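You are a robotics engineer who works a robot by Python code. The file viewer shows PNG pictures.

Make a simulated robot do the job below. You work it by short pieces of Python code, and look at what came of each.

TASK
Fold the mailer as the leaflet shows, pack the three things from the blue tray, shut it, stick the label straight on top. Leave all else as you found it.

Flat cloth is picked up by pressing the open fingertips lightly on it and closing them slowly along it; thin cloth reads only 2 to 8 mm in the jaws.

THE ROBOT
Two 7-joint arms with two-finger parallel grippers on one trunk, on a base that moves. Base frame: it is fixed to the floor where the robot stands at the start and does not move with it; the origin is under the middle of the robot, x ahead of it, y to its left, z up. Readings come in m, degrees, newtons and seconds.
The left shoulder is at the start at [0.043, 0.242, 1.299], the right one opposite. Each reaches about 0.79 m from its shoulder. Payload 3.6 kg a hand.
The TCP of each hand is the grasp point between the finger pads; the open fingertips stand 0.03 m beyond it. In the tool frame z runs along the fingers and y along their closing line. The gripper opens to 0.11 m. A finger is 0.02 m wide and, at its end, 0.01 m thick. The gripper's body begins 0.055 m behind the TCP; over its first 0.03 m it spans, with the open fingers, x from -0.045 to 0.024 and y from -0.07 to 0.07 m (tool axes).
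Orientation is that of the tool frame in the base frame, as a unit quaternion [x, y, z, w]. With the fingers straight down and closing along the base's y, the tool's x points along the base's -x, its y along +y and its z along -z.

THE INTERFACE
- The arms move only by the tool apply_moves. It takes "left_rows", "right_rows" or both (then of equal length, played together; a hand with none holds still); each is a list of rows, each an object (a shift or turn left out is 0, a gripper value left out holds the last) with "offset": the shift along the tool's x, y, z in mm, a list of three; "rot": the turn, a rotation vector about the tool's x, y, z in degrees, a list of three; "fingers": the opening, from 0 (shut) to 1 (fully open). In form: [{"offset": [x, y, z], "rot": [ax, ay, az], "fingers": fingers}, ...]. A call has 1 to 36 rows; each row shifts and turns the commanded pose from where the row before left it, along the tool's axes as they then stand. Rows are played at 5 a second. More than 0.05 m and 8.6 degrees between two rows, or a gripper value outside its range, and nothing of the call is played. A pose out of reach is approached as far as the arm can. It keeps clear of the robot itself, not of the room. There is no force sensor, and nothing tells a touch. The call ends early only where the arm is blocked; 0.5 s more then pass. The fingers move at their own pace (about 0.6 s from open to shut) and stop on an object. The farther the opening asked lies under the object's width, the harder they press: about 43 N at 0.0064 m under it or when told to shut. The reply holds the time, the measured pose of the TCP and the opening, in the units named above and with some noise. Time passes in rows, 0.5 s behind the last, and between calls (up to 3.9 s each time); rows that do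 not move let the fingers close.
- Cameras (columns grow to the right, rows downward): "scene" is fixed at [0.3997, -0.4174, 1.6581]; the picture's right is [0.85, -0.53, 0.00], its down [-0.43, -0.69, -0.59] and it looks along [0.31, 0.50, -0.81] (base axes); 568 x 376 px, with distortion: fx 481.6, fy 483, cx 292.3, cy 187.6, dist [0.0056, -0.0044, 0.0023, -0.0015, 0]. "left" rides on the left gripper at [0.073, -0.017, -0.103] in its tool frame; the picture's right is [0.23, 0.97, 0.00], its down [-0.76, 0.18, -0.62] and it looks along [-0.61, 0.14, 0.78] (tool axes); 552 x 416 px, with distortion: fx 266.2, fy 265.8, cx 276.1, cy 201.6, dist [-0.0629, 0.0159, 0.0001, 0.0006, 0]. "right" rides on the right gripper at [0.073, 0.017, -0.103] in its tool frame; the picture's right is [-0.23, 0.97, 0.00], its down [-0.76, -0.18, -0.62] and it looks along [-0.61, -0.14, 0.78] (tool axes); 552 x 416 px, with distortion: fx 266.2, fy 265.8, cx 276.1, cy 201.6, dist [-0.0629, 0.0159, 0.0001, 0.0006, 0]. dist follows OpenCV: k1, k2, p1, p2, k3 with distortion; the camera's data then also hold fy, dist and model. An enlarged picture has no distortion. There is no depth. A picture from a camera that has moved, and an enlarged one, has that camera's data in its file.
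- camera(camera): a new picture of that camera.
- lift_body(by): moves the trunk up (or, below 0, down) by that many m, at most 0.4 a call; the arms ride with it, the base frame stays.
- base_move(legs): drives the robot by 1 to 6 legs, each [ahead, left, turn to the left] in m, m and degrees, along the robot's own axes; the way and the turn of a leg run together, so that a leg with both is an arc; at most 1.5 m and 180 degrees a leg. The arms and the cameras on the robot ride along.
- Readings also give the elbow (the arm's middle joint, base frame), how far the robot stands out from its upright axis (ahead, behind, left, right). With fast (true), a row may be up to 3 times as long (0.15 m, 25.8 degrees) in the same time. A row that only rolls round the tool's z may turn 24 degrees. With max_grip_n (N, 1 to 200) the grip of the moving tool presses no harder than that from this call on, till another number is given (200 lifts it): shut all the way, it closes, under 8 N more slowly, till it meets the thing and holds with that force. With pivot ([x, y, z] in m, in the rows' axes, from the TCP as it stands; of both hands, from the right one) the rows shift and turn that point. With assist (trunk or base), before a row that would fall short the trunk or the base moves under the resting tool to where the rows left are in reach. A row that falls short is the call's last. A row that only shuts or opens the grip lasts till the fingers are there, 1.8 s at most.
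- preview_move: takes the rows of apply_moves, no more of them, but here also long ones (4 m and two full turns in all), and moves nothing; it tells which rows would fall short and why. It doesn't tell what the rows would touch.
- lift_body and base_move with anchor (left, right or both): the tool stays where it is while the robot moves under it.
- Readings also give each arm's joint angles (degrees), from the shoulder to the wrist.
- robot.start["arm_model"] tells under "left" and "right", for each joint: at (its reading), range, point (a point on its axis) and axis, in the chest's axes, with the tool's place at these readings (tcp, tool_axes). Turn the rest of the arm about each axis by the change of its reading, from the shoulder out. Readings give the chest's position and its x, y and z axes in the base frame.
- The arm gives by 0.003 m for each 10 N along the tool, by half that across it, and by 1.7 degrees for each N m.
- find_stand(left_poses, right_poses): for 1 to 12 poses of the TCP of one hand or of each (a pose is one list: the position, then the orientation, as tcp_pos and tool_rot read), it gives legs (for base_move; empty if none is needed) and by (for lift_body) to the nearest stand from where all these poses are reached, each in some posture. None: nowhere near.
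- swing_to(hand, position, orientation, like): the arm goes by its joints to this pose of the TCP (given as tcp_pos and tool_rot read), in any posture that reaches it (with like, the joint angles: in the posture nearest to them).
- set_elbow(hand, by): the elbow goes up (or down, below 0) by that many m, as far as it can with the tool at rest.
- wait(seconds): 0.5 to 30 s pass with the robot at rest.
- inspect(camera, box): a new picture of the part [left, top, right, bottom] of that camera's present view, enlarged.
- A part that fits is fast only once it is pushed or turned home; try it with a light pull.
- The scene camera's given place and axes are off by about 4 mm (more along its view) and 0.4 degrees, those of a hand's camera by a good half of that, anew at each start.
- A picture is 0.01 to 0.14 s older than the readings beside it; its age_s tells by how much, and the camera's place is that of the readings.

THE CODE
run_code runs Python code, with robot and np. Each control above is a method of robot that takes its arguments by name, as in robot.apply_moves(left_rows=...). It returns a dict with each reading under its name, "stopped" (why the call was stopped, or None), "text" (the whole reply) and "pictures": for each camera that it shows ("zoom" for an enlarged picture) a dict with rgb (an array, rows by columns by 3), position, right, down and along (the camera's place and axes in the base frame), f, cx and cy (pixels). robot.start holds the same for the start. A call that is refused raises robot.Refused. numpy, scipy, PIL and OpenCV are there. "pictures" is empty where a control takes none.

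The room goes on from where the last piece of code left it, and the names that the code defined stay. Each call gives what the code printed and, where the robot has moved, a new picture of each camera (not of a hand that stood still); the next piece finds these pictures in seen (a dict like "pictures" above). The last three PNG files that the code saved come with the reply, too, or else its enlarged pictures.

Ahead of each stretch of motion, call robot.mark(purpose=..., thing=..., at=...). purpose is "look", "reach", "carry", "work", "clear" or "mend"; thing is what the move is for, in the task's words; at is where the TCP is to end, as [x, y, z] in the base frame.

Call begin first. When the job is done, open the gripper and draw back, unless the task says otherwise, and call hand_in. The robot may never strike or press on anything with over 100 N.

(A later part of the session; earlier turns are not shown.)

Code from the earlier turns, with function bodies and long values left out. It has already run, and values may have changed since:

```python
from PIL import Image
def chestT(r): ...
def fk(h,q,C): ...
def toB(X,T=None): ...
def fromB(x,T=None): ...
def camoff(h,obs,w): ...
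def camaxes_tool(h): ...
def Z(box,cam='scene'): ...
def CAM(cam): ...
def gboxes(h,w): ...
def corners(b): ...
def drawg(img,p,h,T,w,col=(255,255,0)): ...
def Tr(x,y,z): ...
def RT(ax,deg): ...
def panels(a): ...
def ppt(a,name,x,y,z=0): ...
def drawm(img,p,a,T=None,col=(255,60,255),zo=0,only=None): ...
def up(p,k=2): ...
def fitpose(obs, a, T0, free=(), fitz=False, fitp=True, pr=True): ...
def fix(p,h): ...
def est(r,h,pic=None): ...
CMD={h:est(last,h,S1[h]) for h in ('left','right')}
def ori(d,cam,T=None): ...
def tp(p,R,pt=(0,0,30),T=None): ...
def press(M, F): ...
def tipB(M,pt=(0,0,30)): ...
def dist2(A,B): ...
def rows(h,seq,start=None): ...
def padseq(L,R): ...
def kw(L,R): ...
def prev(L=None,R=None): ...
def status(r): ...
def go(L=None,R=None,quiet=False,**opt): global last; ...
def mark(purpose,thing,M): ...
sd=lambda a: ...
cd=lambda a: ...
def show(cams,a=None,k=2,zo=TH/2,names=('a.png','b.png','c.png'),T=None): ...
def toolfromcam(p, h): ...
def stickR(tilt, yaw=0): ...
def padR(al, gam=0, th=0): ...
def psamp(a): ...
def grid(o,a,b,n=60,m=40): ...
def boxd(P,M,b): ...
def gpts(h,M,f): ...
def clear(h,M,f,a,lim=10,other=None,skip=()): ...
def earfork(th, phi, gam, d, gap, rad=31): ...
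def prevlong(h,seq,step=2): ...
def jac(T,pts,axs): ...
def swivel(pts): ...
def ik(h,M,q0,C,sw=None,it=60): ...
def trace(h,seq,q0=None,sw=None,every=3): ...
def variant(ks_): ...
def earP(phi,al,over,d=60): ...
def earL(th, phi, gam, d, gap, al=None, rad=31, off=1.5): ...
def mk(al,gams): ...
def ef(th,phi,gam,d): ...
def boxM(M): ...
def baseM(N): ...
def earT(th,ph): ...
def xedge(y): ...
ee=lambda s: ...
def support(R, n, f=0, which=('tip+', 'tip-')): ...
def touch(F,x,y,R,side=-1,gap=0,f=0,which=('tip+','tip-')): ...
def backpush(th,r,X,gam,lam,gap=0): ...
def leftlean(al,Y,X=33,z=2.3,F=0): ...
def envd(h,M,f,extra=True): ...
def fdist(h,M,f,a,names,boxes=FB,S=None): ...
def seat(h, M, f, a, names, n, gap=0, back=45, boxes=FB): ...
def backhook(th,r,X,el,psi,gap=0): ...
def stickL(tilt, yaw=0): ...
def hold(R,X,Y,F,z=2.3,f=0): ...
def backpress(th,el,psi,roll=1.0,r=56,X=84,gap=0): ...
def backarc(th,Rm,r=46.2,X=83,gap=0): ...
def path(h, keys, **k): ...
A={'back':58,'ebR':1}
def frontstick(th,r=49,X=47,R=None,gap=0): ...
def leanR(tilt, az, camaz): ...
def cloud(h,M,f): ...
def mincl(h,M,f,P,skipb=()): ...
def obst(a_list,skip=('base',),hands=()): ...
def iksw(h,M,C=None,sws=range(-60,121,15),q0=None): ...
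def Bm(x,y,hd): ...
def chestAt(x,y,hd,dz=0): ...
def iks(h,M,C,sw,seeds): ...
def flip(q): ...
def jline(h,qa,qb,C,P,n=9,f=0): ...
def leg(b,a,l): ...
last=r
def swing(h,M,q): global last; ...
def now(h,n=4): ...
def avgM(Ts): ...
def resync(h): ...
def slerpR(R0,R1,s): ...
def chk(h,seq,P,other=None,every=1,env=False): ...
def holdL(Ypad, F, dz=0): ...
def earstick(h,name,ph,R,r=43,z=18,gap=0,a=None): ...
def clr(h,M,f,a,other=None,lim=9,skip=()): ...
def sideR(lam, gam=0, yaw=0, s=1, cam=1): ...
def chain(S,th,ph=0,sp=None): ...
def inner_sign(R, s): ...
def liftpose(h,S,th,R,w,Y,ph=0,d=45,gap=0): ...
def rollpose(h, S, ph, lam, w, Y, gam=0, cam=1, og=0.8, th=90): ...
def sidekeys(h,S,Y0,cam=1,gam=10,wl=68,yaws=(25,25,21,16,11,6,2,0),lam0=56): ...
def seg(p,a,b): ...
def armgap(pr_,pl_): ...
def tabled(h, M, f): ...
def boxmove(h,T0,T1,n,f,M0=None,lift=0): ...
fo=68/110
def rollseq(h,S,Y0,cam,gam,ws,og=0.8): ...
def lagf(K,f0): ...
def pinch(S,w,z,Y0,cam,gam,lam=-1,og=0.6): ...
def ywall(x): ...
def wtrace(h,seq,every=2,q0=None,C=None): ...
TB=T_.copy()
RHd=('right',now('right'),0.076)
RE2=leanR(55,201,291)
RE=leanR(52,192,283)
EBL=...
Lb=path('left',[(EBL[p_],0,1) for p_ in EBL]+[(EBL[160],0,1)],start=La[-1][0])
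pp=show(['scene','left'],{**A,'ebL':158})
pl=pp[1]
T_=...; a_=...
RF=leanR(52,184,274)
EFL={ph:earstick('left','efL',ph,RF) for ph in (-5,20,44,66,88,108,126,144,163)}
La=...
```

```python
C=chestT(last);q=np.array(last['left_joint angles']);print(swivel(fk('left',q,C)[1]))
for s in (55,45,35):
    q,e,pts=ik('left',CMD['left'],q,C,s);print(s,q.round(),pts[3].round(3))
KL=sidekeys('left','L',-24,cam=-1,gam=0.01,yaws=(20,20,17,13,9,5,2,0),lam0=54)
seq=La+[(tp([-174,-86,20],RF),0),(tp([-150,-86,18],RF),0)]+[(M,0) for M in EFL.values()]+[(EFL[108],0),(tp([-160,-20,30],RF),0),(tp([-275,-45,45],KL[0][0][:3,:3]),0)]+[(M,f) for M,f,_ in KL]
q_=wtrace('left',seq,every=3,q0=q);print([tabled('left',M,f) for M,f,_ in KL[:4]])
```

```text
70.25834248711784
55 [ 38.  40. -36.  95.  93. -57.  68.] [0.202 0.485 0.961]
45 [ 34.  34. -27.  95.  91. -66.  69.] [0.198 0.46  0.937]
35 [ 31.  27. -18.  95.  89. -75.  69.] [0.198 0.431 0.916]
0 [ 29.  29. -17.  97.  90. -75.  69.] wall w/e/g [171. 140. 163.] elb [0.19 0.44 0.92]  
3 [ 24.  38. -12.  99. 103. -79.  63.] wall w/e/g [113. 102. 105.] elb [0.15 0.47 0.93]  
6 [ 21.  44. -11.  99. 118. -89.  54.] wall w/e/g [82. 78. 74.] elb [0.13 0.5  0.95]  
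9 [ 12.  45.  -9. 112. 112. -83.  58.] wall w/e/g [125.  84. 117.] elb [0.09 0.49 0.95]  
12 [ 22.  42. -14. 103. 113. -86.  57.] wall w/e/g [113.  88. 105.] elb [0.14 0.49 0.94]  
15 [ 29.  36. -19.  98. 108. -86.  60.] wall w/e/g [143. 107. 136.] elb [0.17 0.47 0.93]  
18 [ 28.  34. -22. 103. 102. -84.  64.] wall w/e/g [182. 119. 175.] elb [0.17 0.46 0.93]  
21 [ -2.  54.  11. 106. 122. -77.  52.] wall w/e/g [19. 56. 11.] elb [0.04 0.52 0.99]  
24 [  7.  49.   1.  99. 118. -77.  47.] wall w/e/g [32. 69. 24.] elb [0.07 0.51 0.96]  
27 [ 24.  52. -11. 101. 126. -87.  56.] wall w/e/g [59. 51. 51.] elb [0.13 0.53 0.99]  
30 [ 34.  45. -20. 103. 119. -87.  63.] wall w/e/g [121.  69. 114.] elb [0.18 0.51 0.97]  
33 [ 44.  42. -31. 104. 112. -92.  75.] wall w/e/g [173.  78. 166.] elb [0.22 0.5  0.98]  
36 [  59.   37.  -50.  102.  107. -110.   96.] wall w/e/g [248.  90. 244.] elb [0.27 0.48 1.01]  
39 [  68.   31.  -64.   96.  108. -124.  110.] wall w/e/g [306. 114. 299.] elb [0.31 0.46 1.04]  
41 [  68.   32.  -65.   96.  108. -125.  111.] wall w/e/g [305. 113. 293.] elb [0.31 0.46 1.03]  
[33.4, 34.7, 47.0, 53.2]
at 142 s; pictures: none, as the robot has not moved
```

```python
mark('reach','front left ear',EFL[-5])
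r=robot.set_elbow(hand='left',by=-0.075);last=r;print(r['left_elbow'],r['stopped'])
r=go(La);resync('left');print(tipB(CMD['left']).round(1))
pp=show(['scene','left'],{**A,'ebL':85})
```

```text
[0.1974, 0.4597, 0.9315] None
left tip [-181.2  -72.3   18.5] aim [-178.  -68.   21.] drot [-0.   0.4 -0.2] w 0.0001 elbow [0.0955, 0.525, 0.9783] q [13.9, 53.2, -13.1, 107.6, 118.7, -77.5, 50.3]
right tip [106.8 -33.5  16.5] aim [105.4 -33.6  10. ] drot [-0.2 -0.  -0.3] w 0.0084 elbow [0.5016, -0.1886, 1.157] q [98.9, 14.3, -108.7, 84.5, 108.0, -80.4, -95.3]
t 145.4 stopped None chest [0.1251, 0.0329, 1.1718] out [0.617, 0.326, 0.564, 0.362]
[-181.4  -72.4   18.7]
at 145 s; pictures: scene, left, a.png, b.png
```

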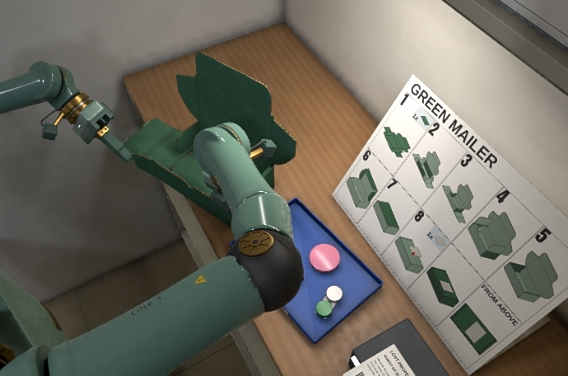

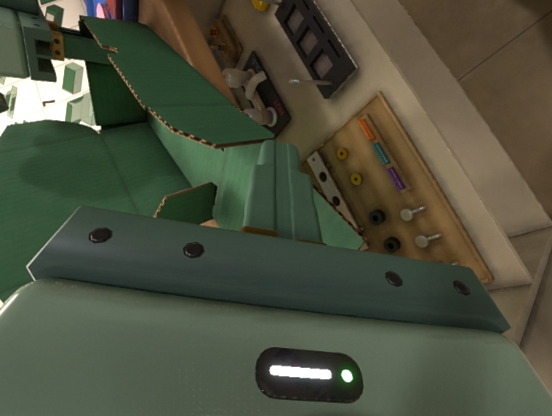

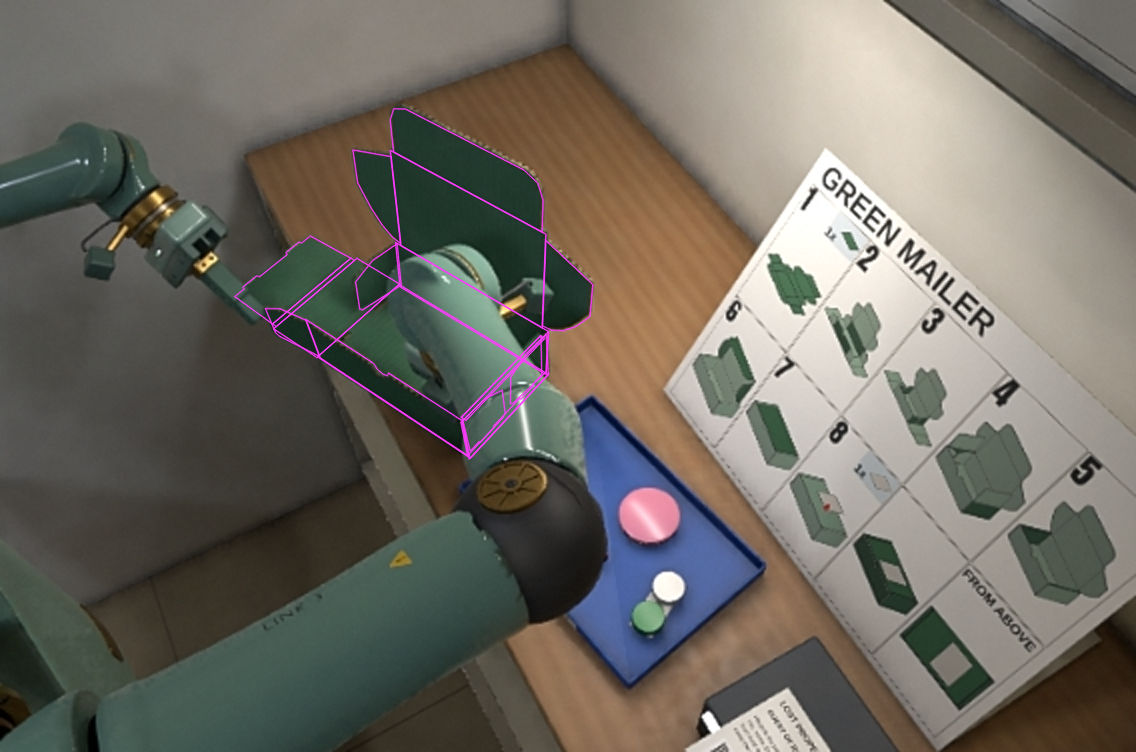

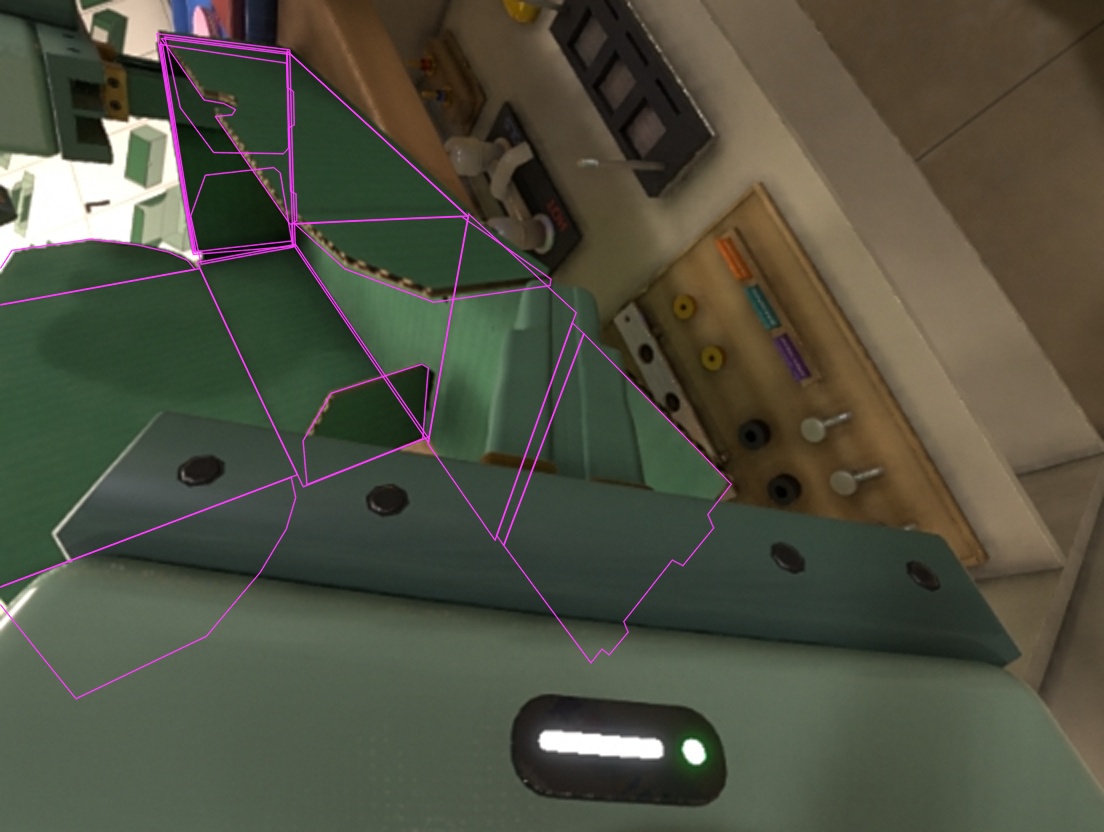

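```python
A['ebL']=83
Ls=path('left',[(tp([-172,-87,20],RF),0,1),(tp([-150,-88,18],RF),0,1)]+[(EFL[p_],0,1) for p_ in EFL]+[(EFL[163],0,1)])
chk('left',Ls[:3],obst([A],skip=()))
mark('work','front left ear (fold in)',EFL[163])
r=go(Ls)
pp=show(['scene','left'],{**A,'efL':162})
```

```text
left 0:6.2tip-/z12 1:8.1fin-/z10 2:-0.2fin-/z10
left tip [-65.5 -38.   21.7] aim [-67.3 -40.2  18.1] drot [0.2 0.1 0.2] w 0.0001 elbow [0.1803, 0.4772, 0.9422] q [31.3, 38.2, -27.9, 103.3, 103.3, -77.7, 63.8]
right tip [106.8 -33.5  16.3] aim [105.4 -33.6  10. ] drot [-0.2 -0.  -0.4] w 0.0084 elbow [0.5046, -0.1883, 1.1562] q [99.0, 14.3, -108.7, 84.5, 108.2, -80.5, -95.3]
t 148.0 stopped None chest [0.1253, 0.033, 1.171] out [0.617, 0.326, 0.502, 0.363]
at 148 s; pictures: scene, left, a.png, b.png
```

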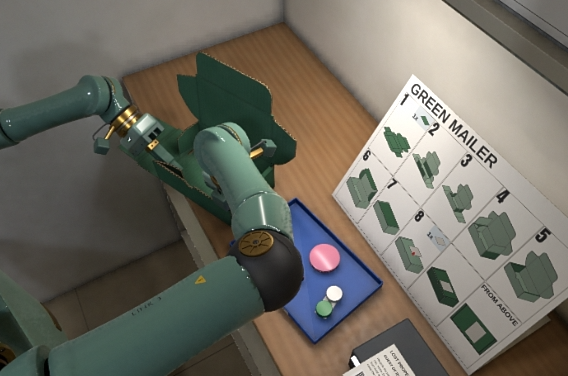

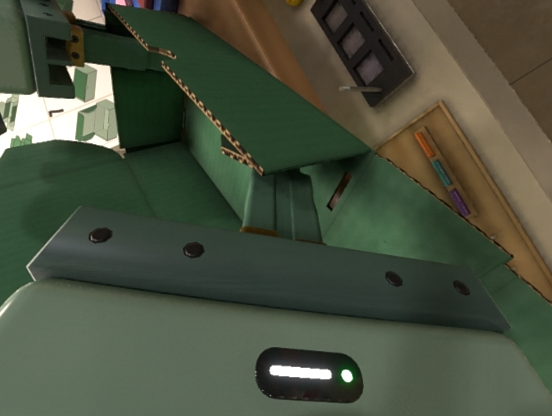

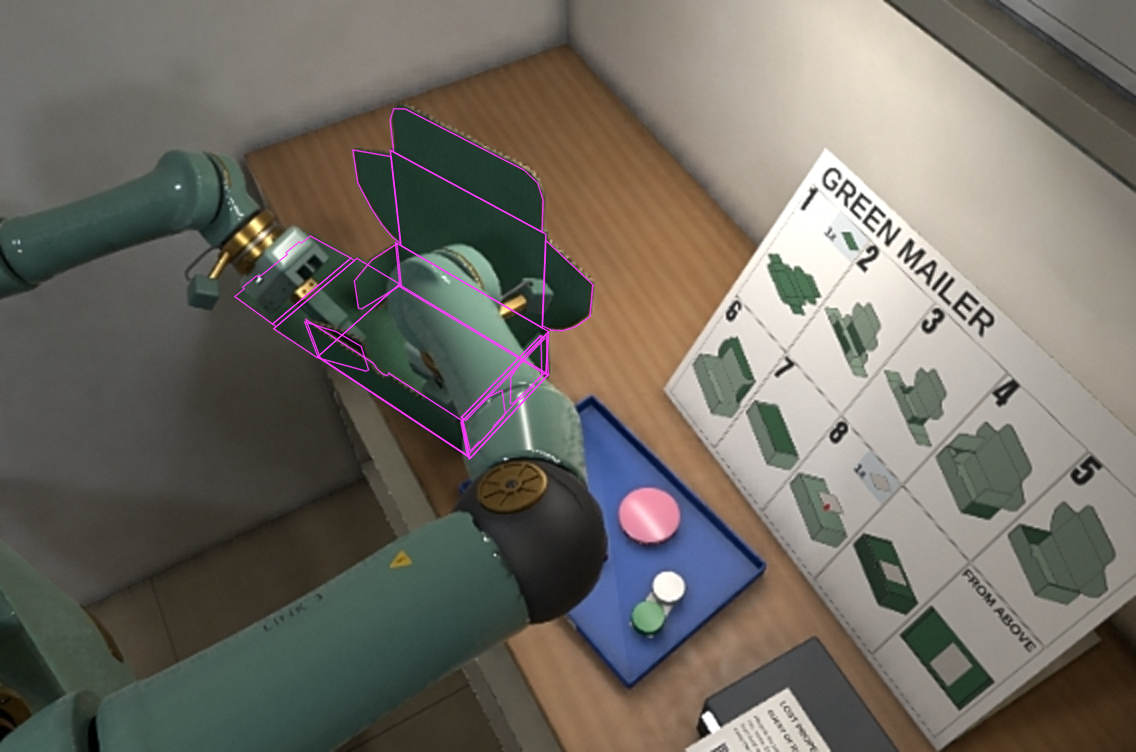

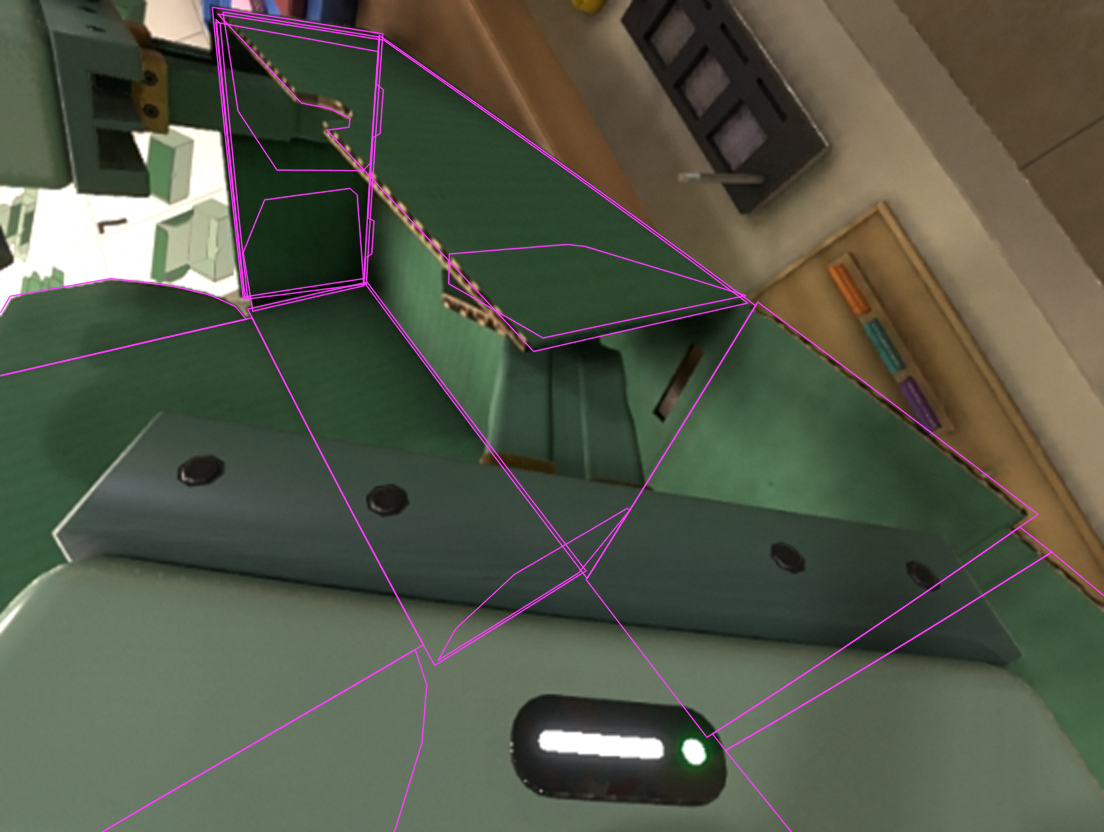

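```python
pl=pp[1]
T_,a_=fitpose([(pl,445,302,'efL',-35,-61.5,0),(pl,444,268,'efL',-60,-47,0)],{**A,'efL':160},TB,free=['efL'],fitp=False)
resync('left');print(tipB(CMD['left']).round(1))
A['efL']=86
KL=sidekeys('left','L',-22,cam=-1,gam=0.01,yaws=(26,26,22,17,12,7,3,0),lam0=54)
M0=liftpose('left','L',-1,KL[0][0][:3,:3],68,-22,d=49,gap=6)
Mq=M0.copy();Mq[:3,3]-=M0[:3,2]*0.038
Mq2=Mq.copy();Mq2[:3,3]+=TB[:3,:3]@np.array([-0.003,0,0.024]);print(tipB(M0).round(),tipB(Mq).round())
Mw=tp([-266,-50,30],M0[:3,:3])
La=path('left',[(EFL[144],0,1),(EFL[108],0,1),(tp([-128,-16,20],RF),0,1),(tp([-165,-18,28],RF),0,1),(Mw,0),(Mq2,fo,2),(Mq,fo,1),(M0,fo,2)])
chk('left',La,obst([A],skip=('efL',)));print([tabled('left',M,f) for M,f in La])
q_=wtrace('left',La+[(M,f) for M,f,_ in KL],every=2)
```

```text
d [0. 0. 0. 0.] C [0.5904 0.1969 0.8303] ang 21.93 {'efL': np.float64(159.0)} res [ 0.7 -1.1  1.3  0.5]
[-65.8 -37.   22.3]
[-251.  -33.  -72.] [-279.  -46.  -50.]
left 0:9.1tip+/z10 1:9.0tip+/z10 2:11.0tip+/z12 3:15.4tip+/z17 4:19.1tip+/z20 5:19.8tip+/z21 6:20.4tip+/z21 7:21.5tip+/z22 8:30.7tip+/z22 9:35.8tip-/z-27 10:10.0tip-/z-61 11:14.2tip-/z-85 12:15.2fin-/z-100 13:9.2fin-/z-108
[10.2, 10.1, 12.1, 16.5, 20.6, 30.3, 50.4, 69.7, 79.2, 70.6, 58.0, 55.9, 48.3, 32.4]
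0 [ 32.  39. -27. 101. 106. -78.  61.] wall w/e/g [170.  97. 162.] elb [0.18 0.48 0.94]  
2 [ 30.  43. -23.  97. 114. -81.  55.] wall w/e/g [117.  79. 109.] elb [0.17 0.5  0.96]  
4 [ 28.  48. -20.  97. 120. -83.  52.] wall w/e/g [84. 63. 76.] elb [0.15 0.51 0.97]  
6 [ 10.  56.  -7. 105. 118. -70.  51.] wall w/e/g [57. 47. 49.] elb [0.08 0.53 0.99]  
8 [ -9.  59.   8. 111. 115. -60.  51.] wall w/e/g [43. 47. 36.] elb [0.02 0.53 1.01]  
10 [ -6.  53.   4. 101. 116. -62.  41.] wall w/e/g [27. 66. 20.] elb [0.03 0.51 0.98]  
12 [ -2.  48.  -1.  96. 113. -61.  37.] wall w/e/g [37. 83. 30.] elb [0.04 0.5  0.96]  
14 [  1.  46.  -4.  95. 110. -60.  39.] wall w/e/g [50. 87. 43.] elb [0.05 0.49 0.95]  
16 [  3.  54.  -2. 103. 115. -64.  47.] wall w/e/g [43. 56. 35.] elb [0.06 0.52 0.98]  
18 [ 16.  57. -10. 103. 123. -74.  51.] wall w/e/g [49. 40. 41.] elb [0.1  0.54 1.  ]  
20 [ 31.  53. -20. 102. 126. -83.  56.] wall w/e/g [78. 44. 71.] elb [0.15 0.53 1.  ]  
22 [ 37.  48. -25. 103. 121. -83.  61.] wall w/e/g [120.  59. 114.] elb [0.18 0.52 0.99]  
24 [ 41.  44. -30. 102. 117. -84.  65.] wall w/e/g [151.  70. 144.] elb [0.2  0.5  0.98]  
26 [ 52.  43. -41. 103. 109. -94.  81.] wall w/e/g [197.  72. 190.] elb [0.24 0.5  1.  ]  
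28 [  62.   39.  -53.  101.  107. -106.   95.] wall w/e/g [247.  85. 243.] elb [0.28 0.49 1.02]  
30 [  69.   33.  -64.   97.  108. -118.  107.] wall w/e/g [295. 105. 294.] elb [0.31 0.47 1.04]  
32 [  71.   32.  -68.   95.  108. -122.  110.] wall w/e/g [308. 112. 296.] elb [0.32 0.46 1.04]  
33 [  70.   32.  -68.   95.  108. -122.  109.] wall w/e/g [304. 109. 292.] elb [0.31 0.46 1.04]
at 148 s; pictures: none, as the robot has not moved
```

```python
Me=EFL[163].copy();Me[2,3]+=0.002
r=go([(Me,0),(Me,0)],quiet=True)
La1=path('left',[(EFL[144],0,1),(EFL[108],0,1),(tp([-128,-16,20],RF),0,1),(tp([-165,-18,28],RF),0,1),(tp([-262,-48,32],M0[:3,:3]),0)])
mark('reach','left side panel',M0)
r=go(La1);resync('left');print(tipB(CMD['left']).round(1))
za=up(Z([105,105,225,200]),2)
pp=show([za,'left'],A)
```

```text
left tip [-262.   -49.6   30.9] aim [-262.  -48.   32.] drot [ 0.   0.2 -0.1] w 0.0001 elbow [0.0258, 0.5313, 1.0026] q [-7.8, 57.2, 7.7, 111.4, 113.6, -61.1, 52.9]
right tip [106.3 -33.7  16.4] aim [105.4 -33.6  10. ] drot [-0.2 -0.  -0.3] w 0.0084 elbow [0.506, -0.1866, 1.1568] q [98.9, 14.2, -108.7, 84.5, 108.1, -80.4, -95.4]
t 150.9 stopped None chest [0.1253, 0.0329, 1.1716] out [0.617, 0.326, 0.579, 0.362]
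[-262.4  -48.3   30.9]
at 151 s; pictures: scene, left, a.png, b.png
```

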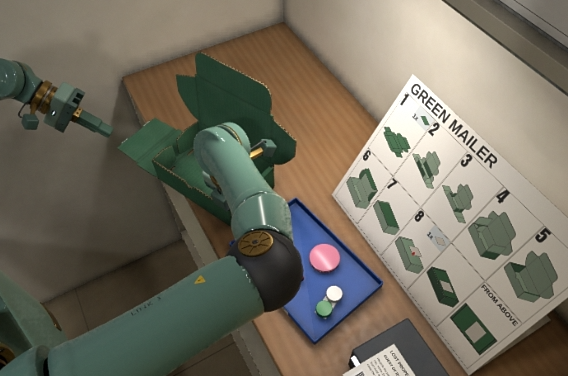

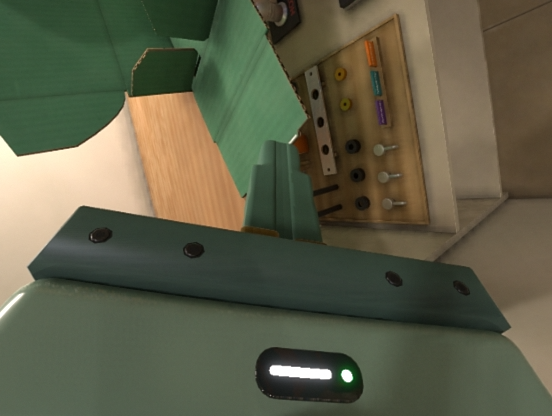

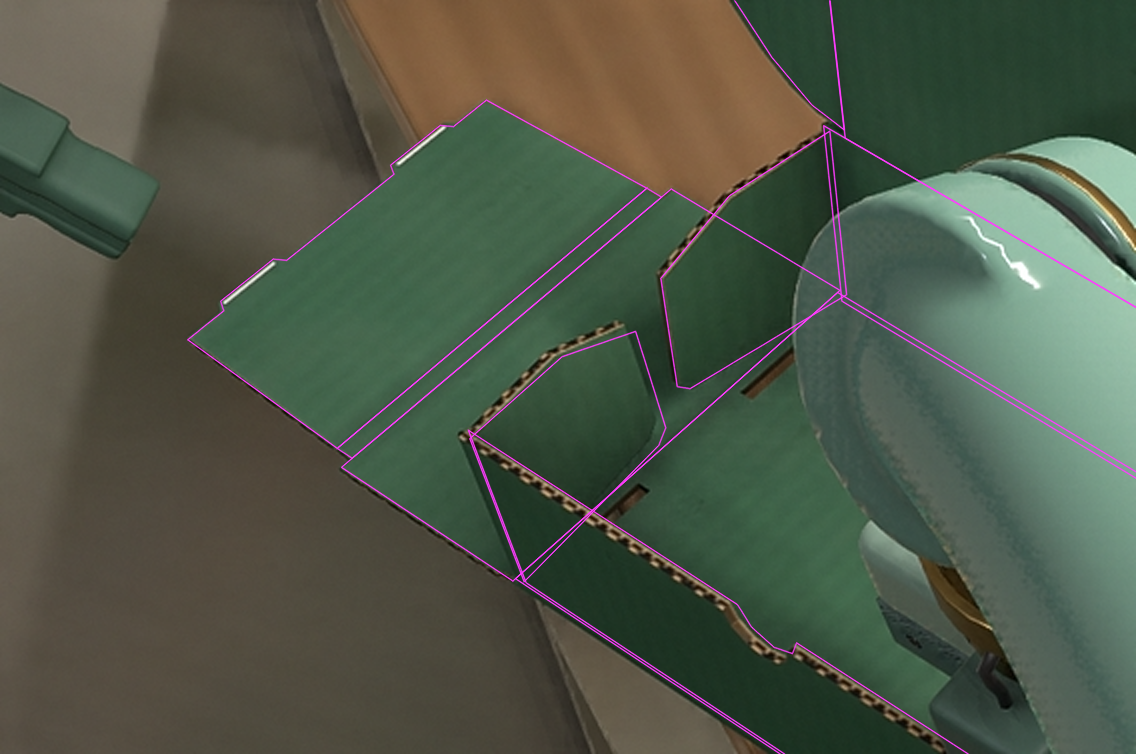

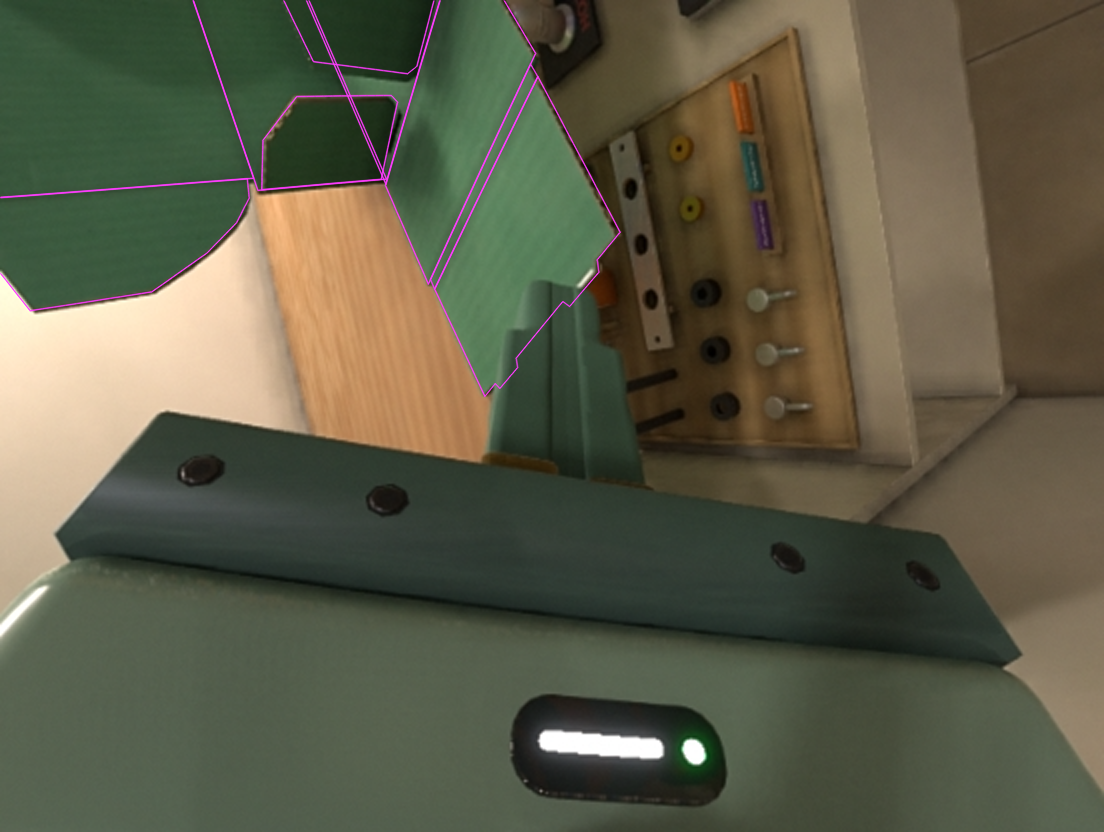

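```python
A['efL']=83
Mq2=Mq.copy();Mq2[:3,3]+=TB[:3,:3]@np.array([-0.005,0,0.026])
La=path('left',[(Mq2,fo,2),(Mq,fo,1),(M0,fo,2)]);chk('left',La,obst([A],skip=()))
r=go(La,quiet=True)
Lb=path('left',[(M,f,1) for M,f,_ in KL[1:8]])
mark('work','left side wall (fold up)',Lb[-1][0])
r=go(Lb)
za=up(Z([105,85,235,200]),2)
pp=show([za,'left','right'],{**A,**chain('L',86,6),'ebL':88,'efL':88})
```

```text
left 0:30.9tip-/z-32 1:12.8tip-/z-59 2:14.2tip-/z-85 3:14.8fin-/z-100 4:9.2fin-/z-108
left tip [-141.4  -23.2   88.3] aim [-137.2  -22.    89.1] drot [-0.2 -0.2  0.1] w 0.0682 elbow [0.1666, 0.5236, 0.9921] q [35.8, 49.6, -23.0, 100.9, 125.4, -86.3, 58.9]
right tip [105.9 -33.1  16.6] aim [105.4 -33.6  10. ] drot [-0.3  0.  -0.3] w 0.0084 elbow [0.5057, -0.1911, 1.1543] q [99.0, 14.4, -108.6, 84.5, 108.2, -80.4, -95.5]
t 155.4 stopped None chest [0.1251, 0.0346, 1.171] out [0.617, 0.326, 0.549, 0.363]
at 155 s; pictures: scene, left, a.png, b.png, c.png
```

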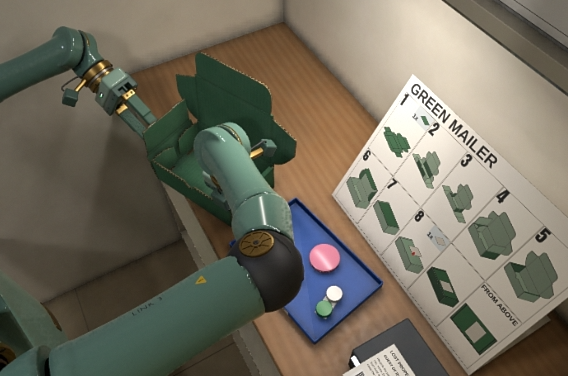

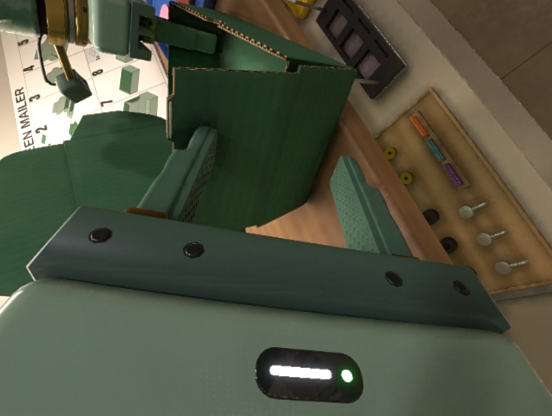

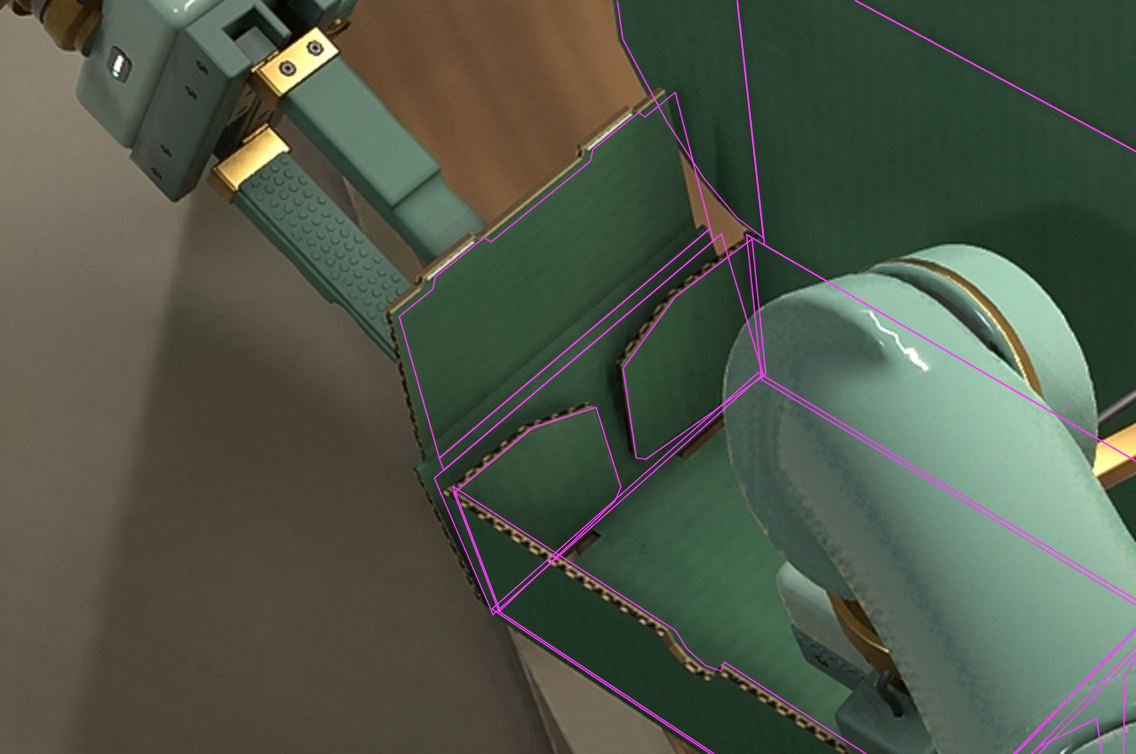

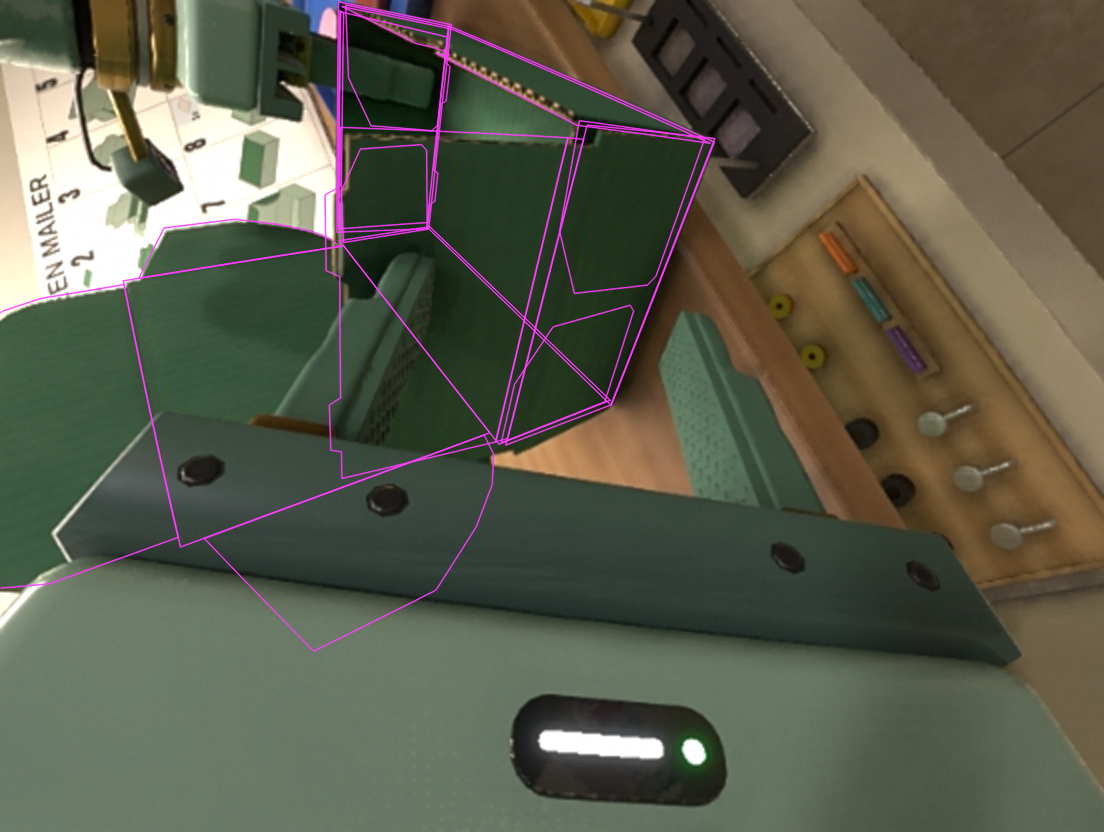

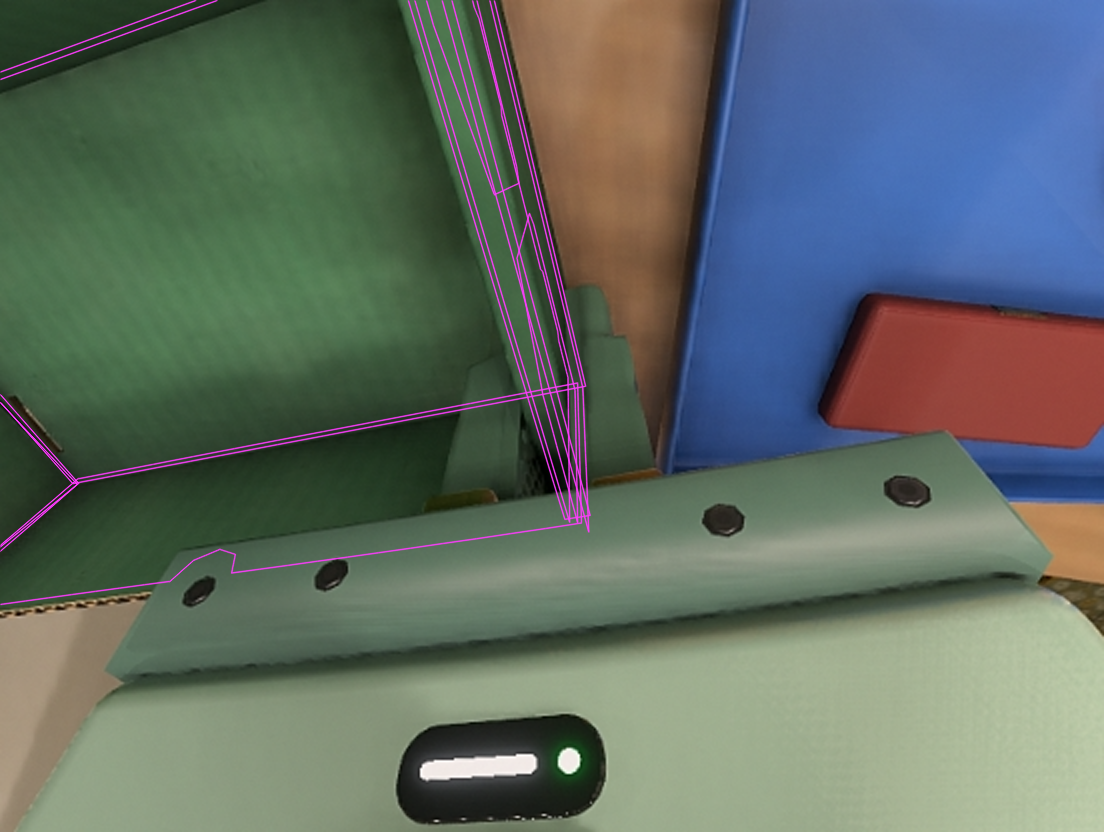

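```python
resync('left');print(tipB(CMD['left']).round(1))
K1=KL[8:13]+rollseq('left','L',-22,-1,0.01,[64.6,61.2,57.8])
Ls=path('left',lagf(K1,fo));prev(Ls)
mark('work','left side wall (roll over the ears)',Ls[-1][0])
r=go(Ls)
E=now('left',6);print(tipB(E).round(1))
za=up(Z([105,85,235,200]),2)
pp=show([za,'left'],{**A,**chain('L',90,104),'ebL':90,'efL':90})
```

```text
[-140.9  -22.3   88.3]
left_rows 9 max step 21.8 8.0
every row is in reach
left tip [-80.7 -21.3  48.3] aim [-81.7 -22.   46.8] drot [ 0.1  0.1 -0.1] w 0.058 elbow [0.2855, 0.4815, 1.0292] q [63.6, 36.7, -55.3, 100.2, 106.6, -109.9, 98.4]
right tip [106.  -33.6  16.5] aim [105.4 -33.6  10. ] drot [-0.2 -0.1 -0.5] w 0.0084 elbow [0.5054, -0.1869, 1.1594] q [98.9, 14.2, -108.7, 84.3, 108.2, -80.5, -95.3]
t 157.3 stopped None chest [0.1239, 0.0345, 1.1717] out [0.617, 0.326, 0.486, 0.362]
[-80.1 -19.6  47. ]
at 157 s; pictures: scene, left, a.png, b.png
```

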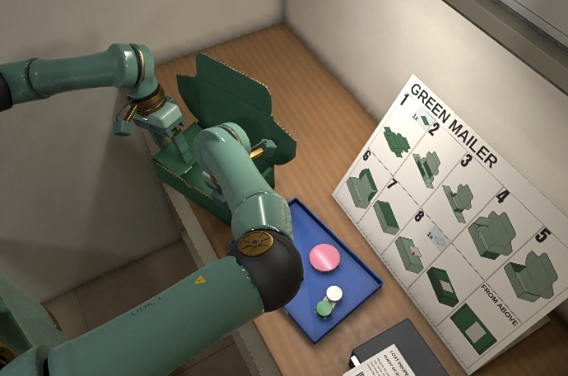

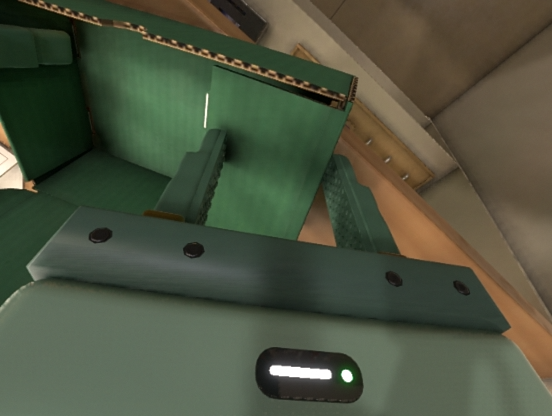

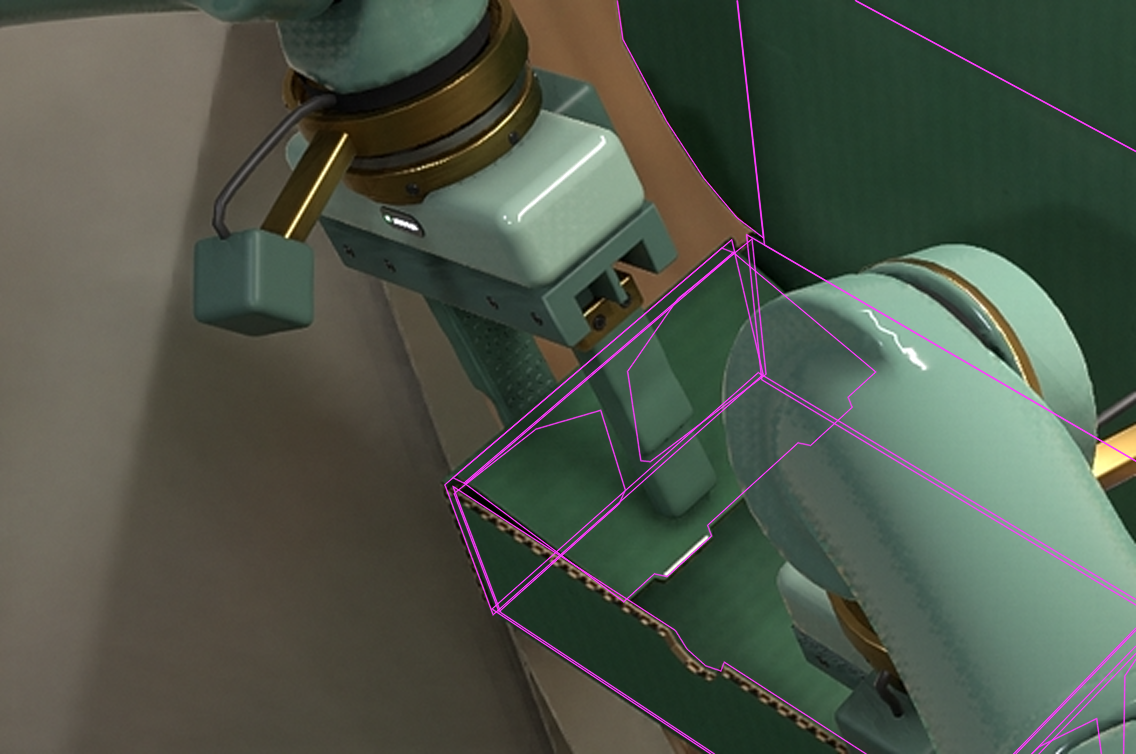

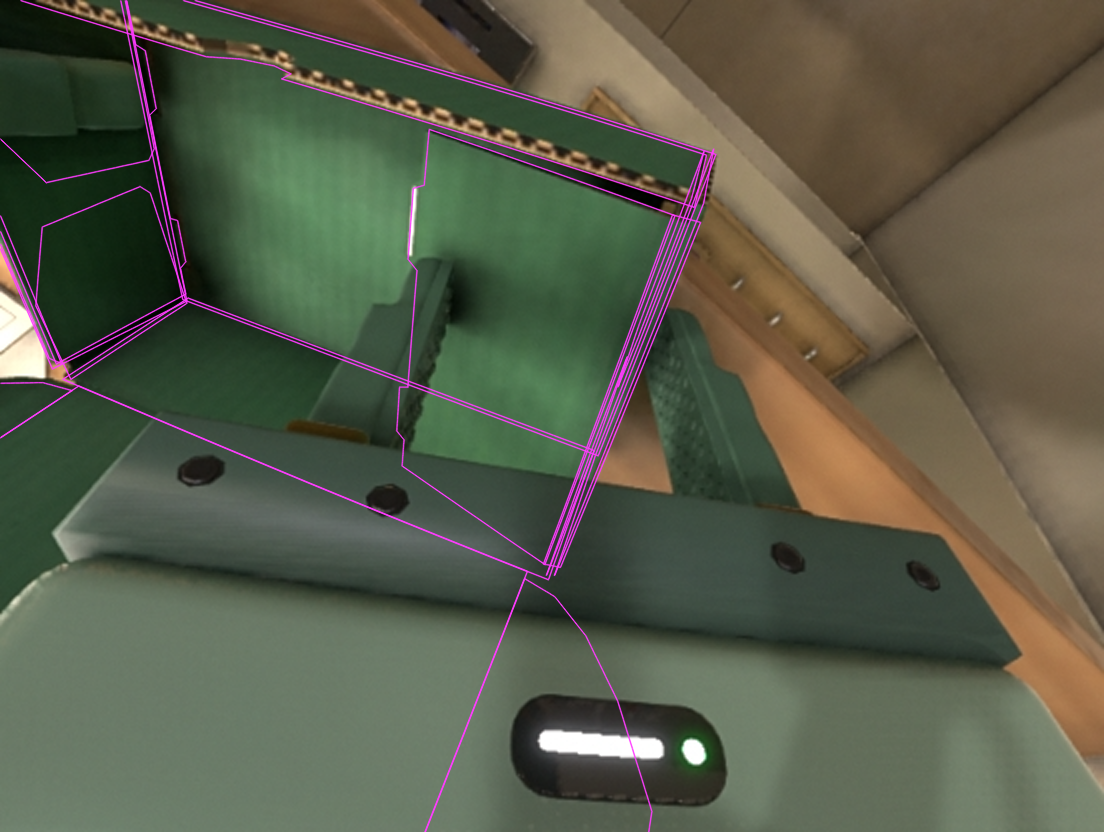

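```python
def bright(p,g=0.55): 
    x=p['rgb'].astype(float)/255;x=x/np.percentile(x,99.5);return (np.clip(x,0,1)**g*255).astype(np.uint8)
zr=up(Z([40,0,140,170],'left'),2);Image.fromarray(bright(zr)).save('c.png')
resync('left')
K2=rollseq('left','L',-22,-1,0.01,list(np.arange(54.4,26,-3.4)),og=1.0)
K3=[(pinch('L',w,z,-22,-1,0,og=0.8),w/110) for w,z in ((23.8,16.8),(20.4,16),(17,15.6),(13.6,15.6),(10.2,15.8))]
Ls=path('left',lagf(K2+K3,57.8/110));prev(Ls)
mark('work','left side wall (tabs into the slots)',Ls[-1][0])
r=go(Ls)
print(tipB(now('left',6)).round(1))
za=up(Z([125,115,225,190]),2)
pp=show([za,'left'],{**A,**chain('L',90,180),'ebL':90,'efL':90});Image.fromarray(bright(za,0.7)).save('a.png')
```

```text
left_rows 15 max step 5.7 5.1
every row is in reach
left tip [-102.6  -23.8   18.9] aim [-104.4  -22.    15.7] drot [ 0.  -0.7 -0.2] w 0.0109 elbow [0.3074, 0.4663, 1.0388] q [69.3, 32.8, -66.4, 96.1, 107.7, -122.0, 108.9]
right tip [106.7 -33.6  16.8] aim [105.4 -33.6  10. ] drot [-0.3 -0.2 -0.4] w 0.0084 elbow [0.5054, -0.1837, 1.1552] q [99.0, 14.3, -108.7, 84.4, 108.3, -80.6, -95.4]
t 160.6 stopped None chest [0.124, 0.0342, 1.1713] out [0.617, 0.326, 0.463, 0.363]
[-102.2  -22.9   18.6]
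at 161 s; pictures: scene, left, c.png, b.png, a.png
```

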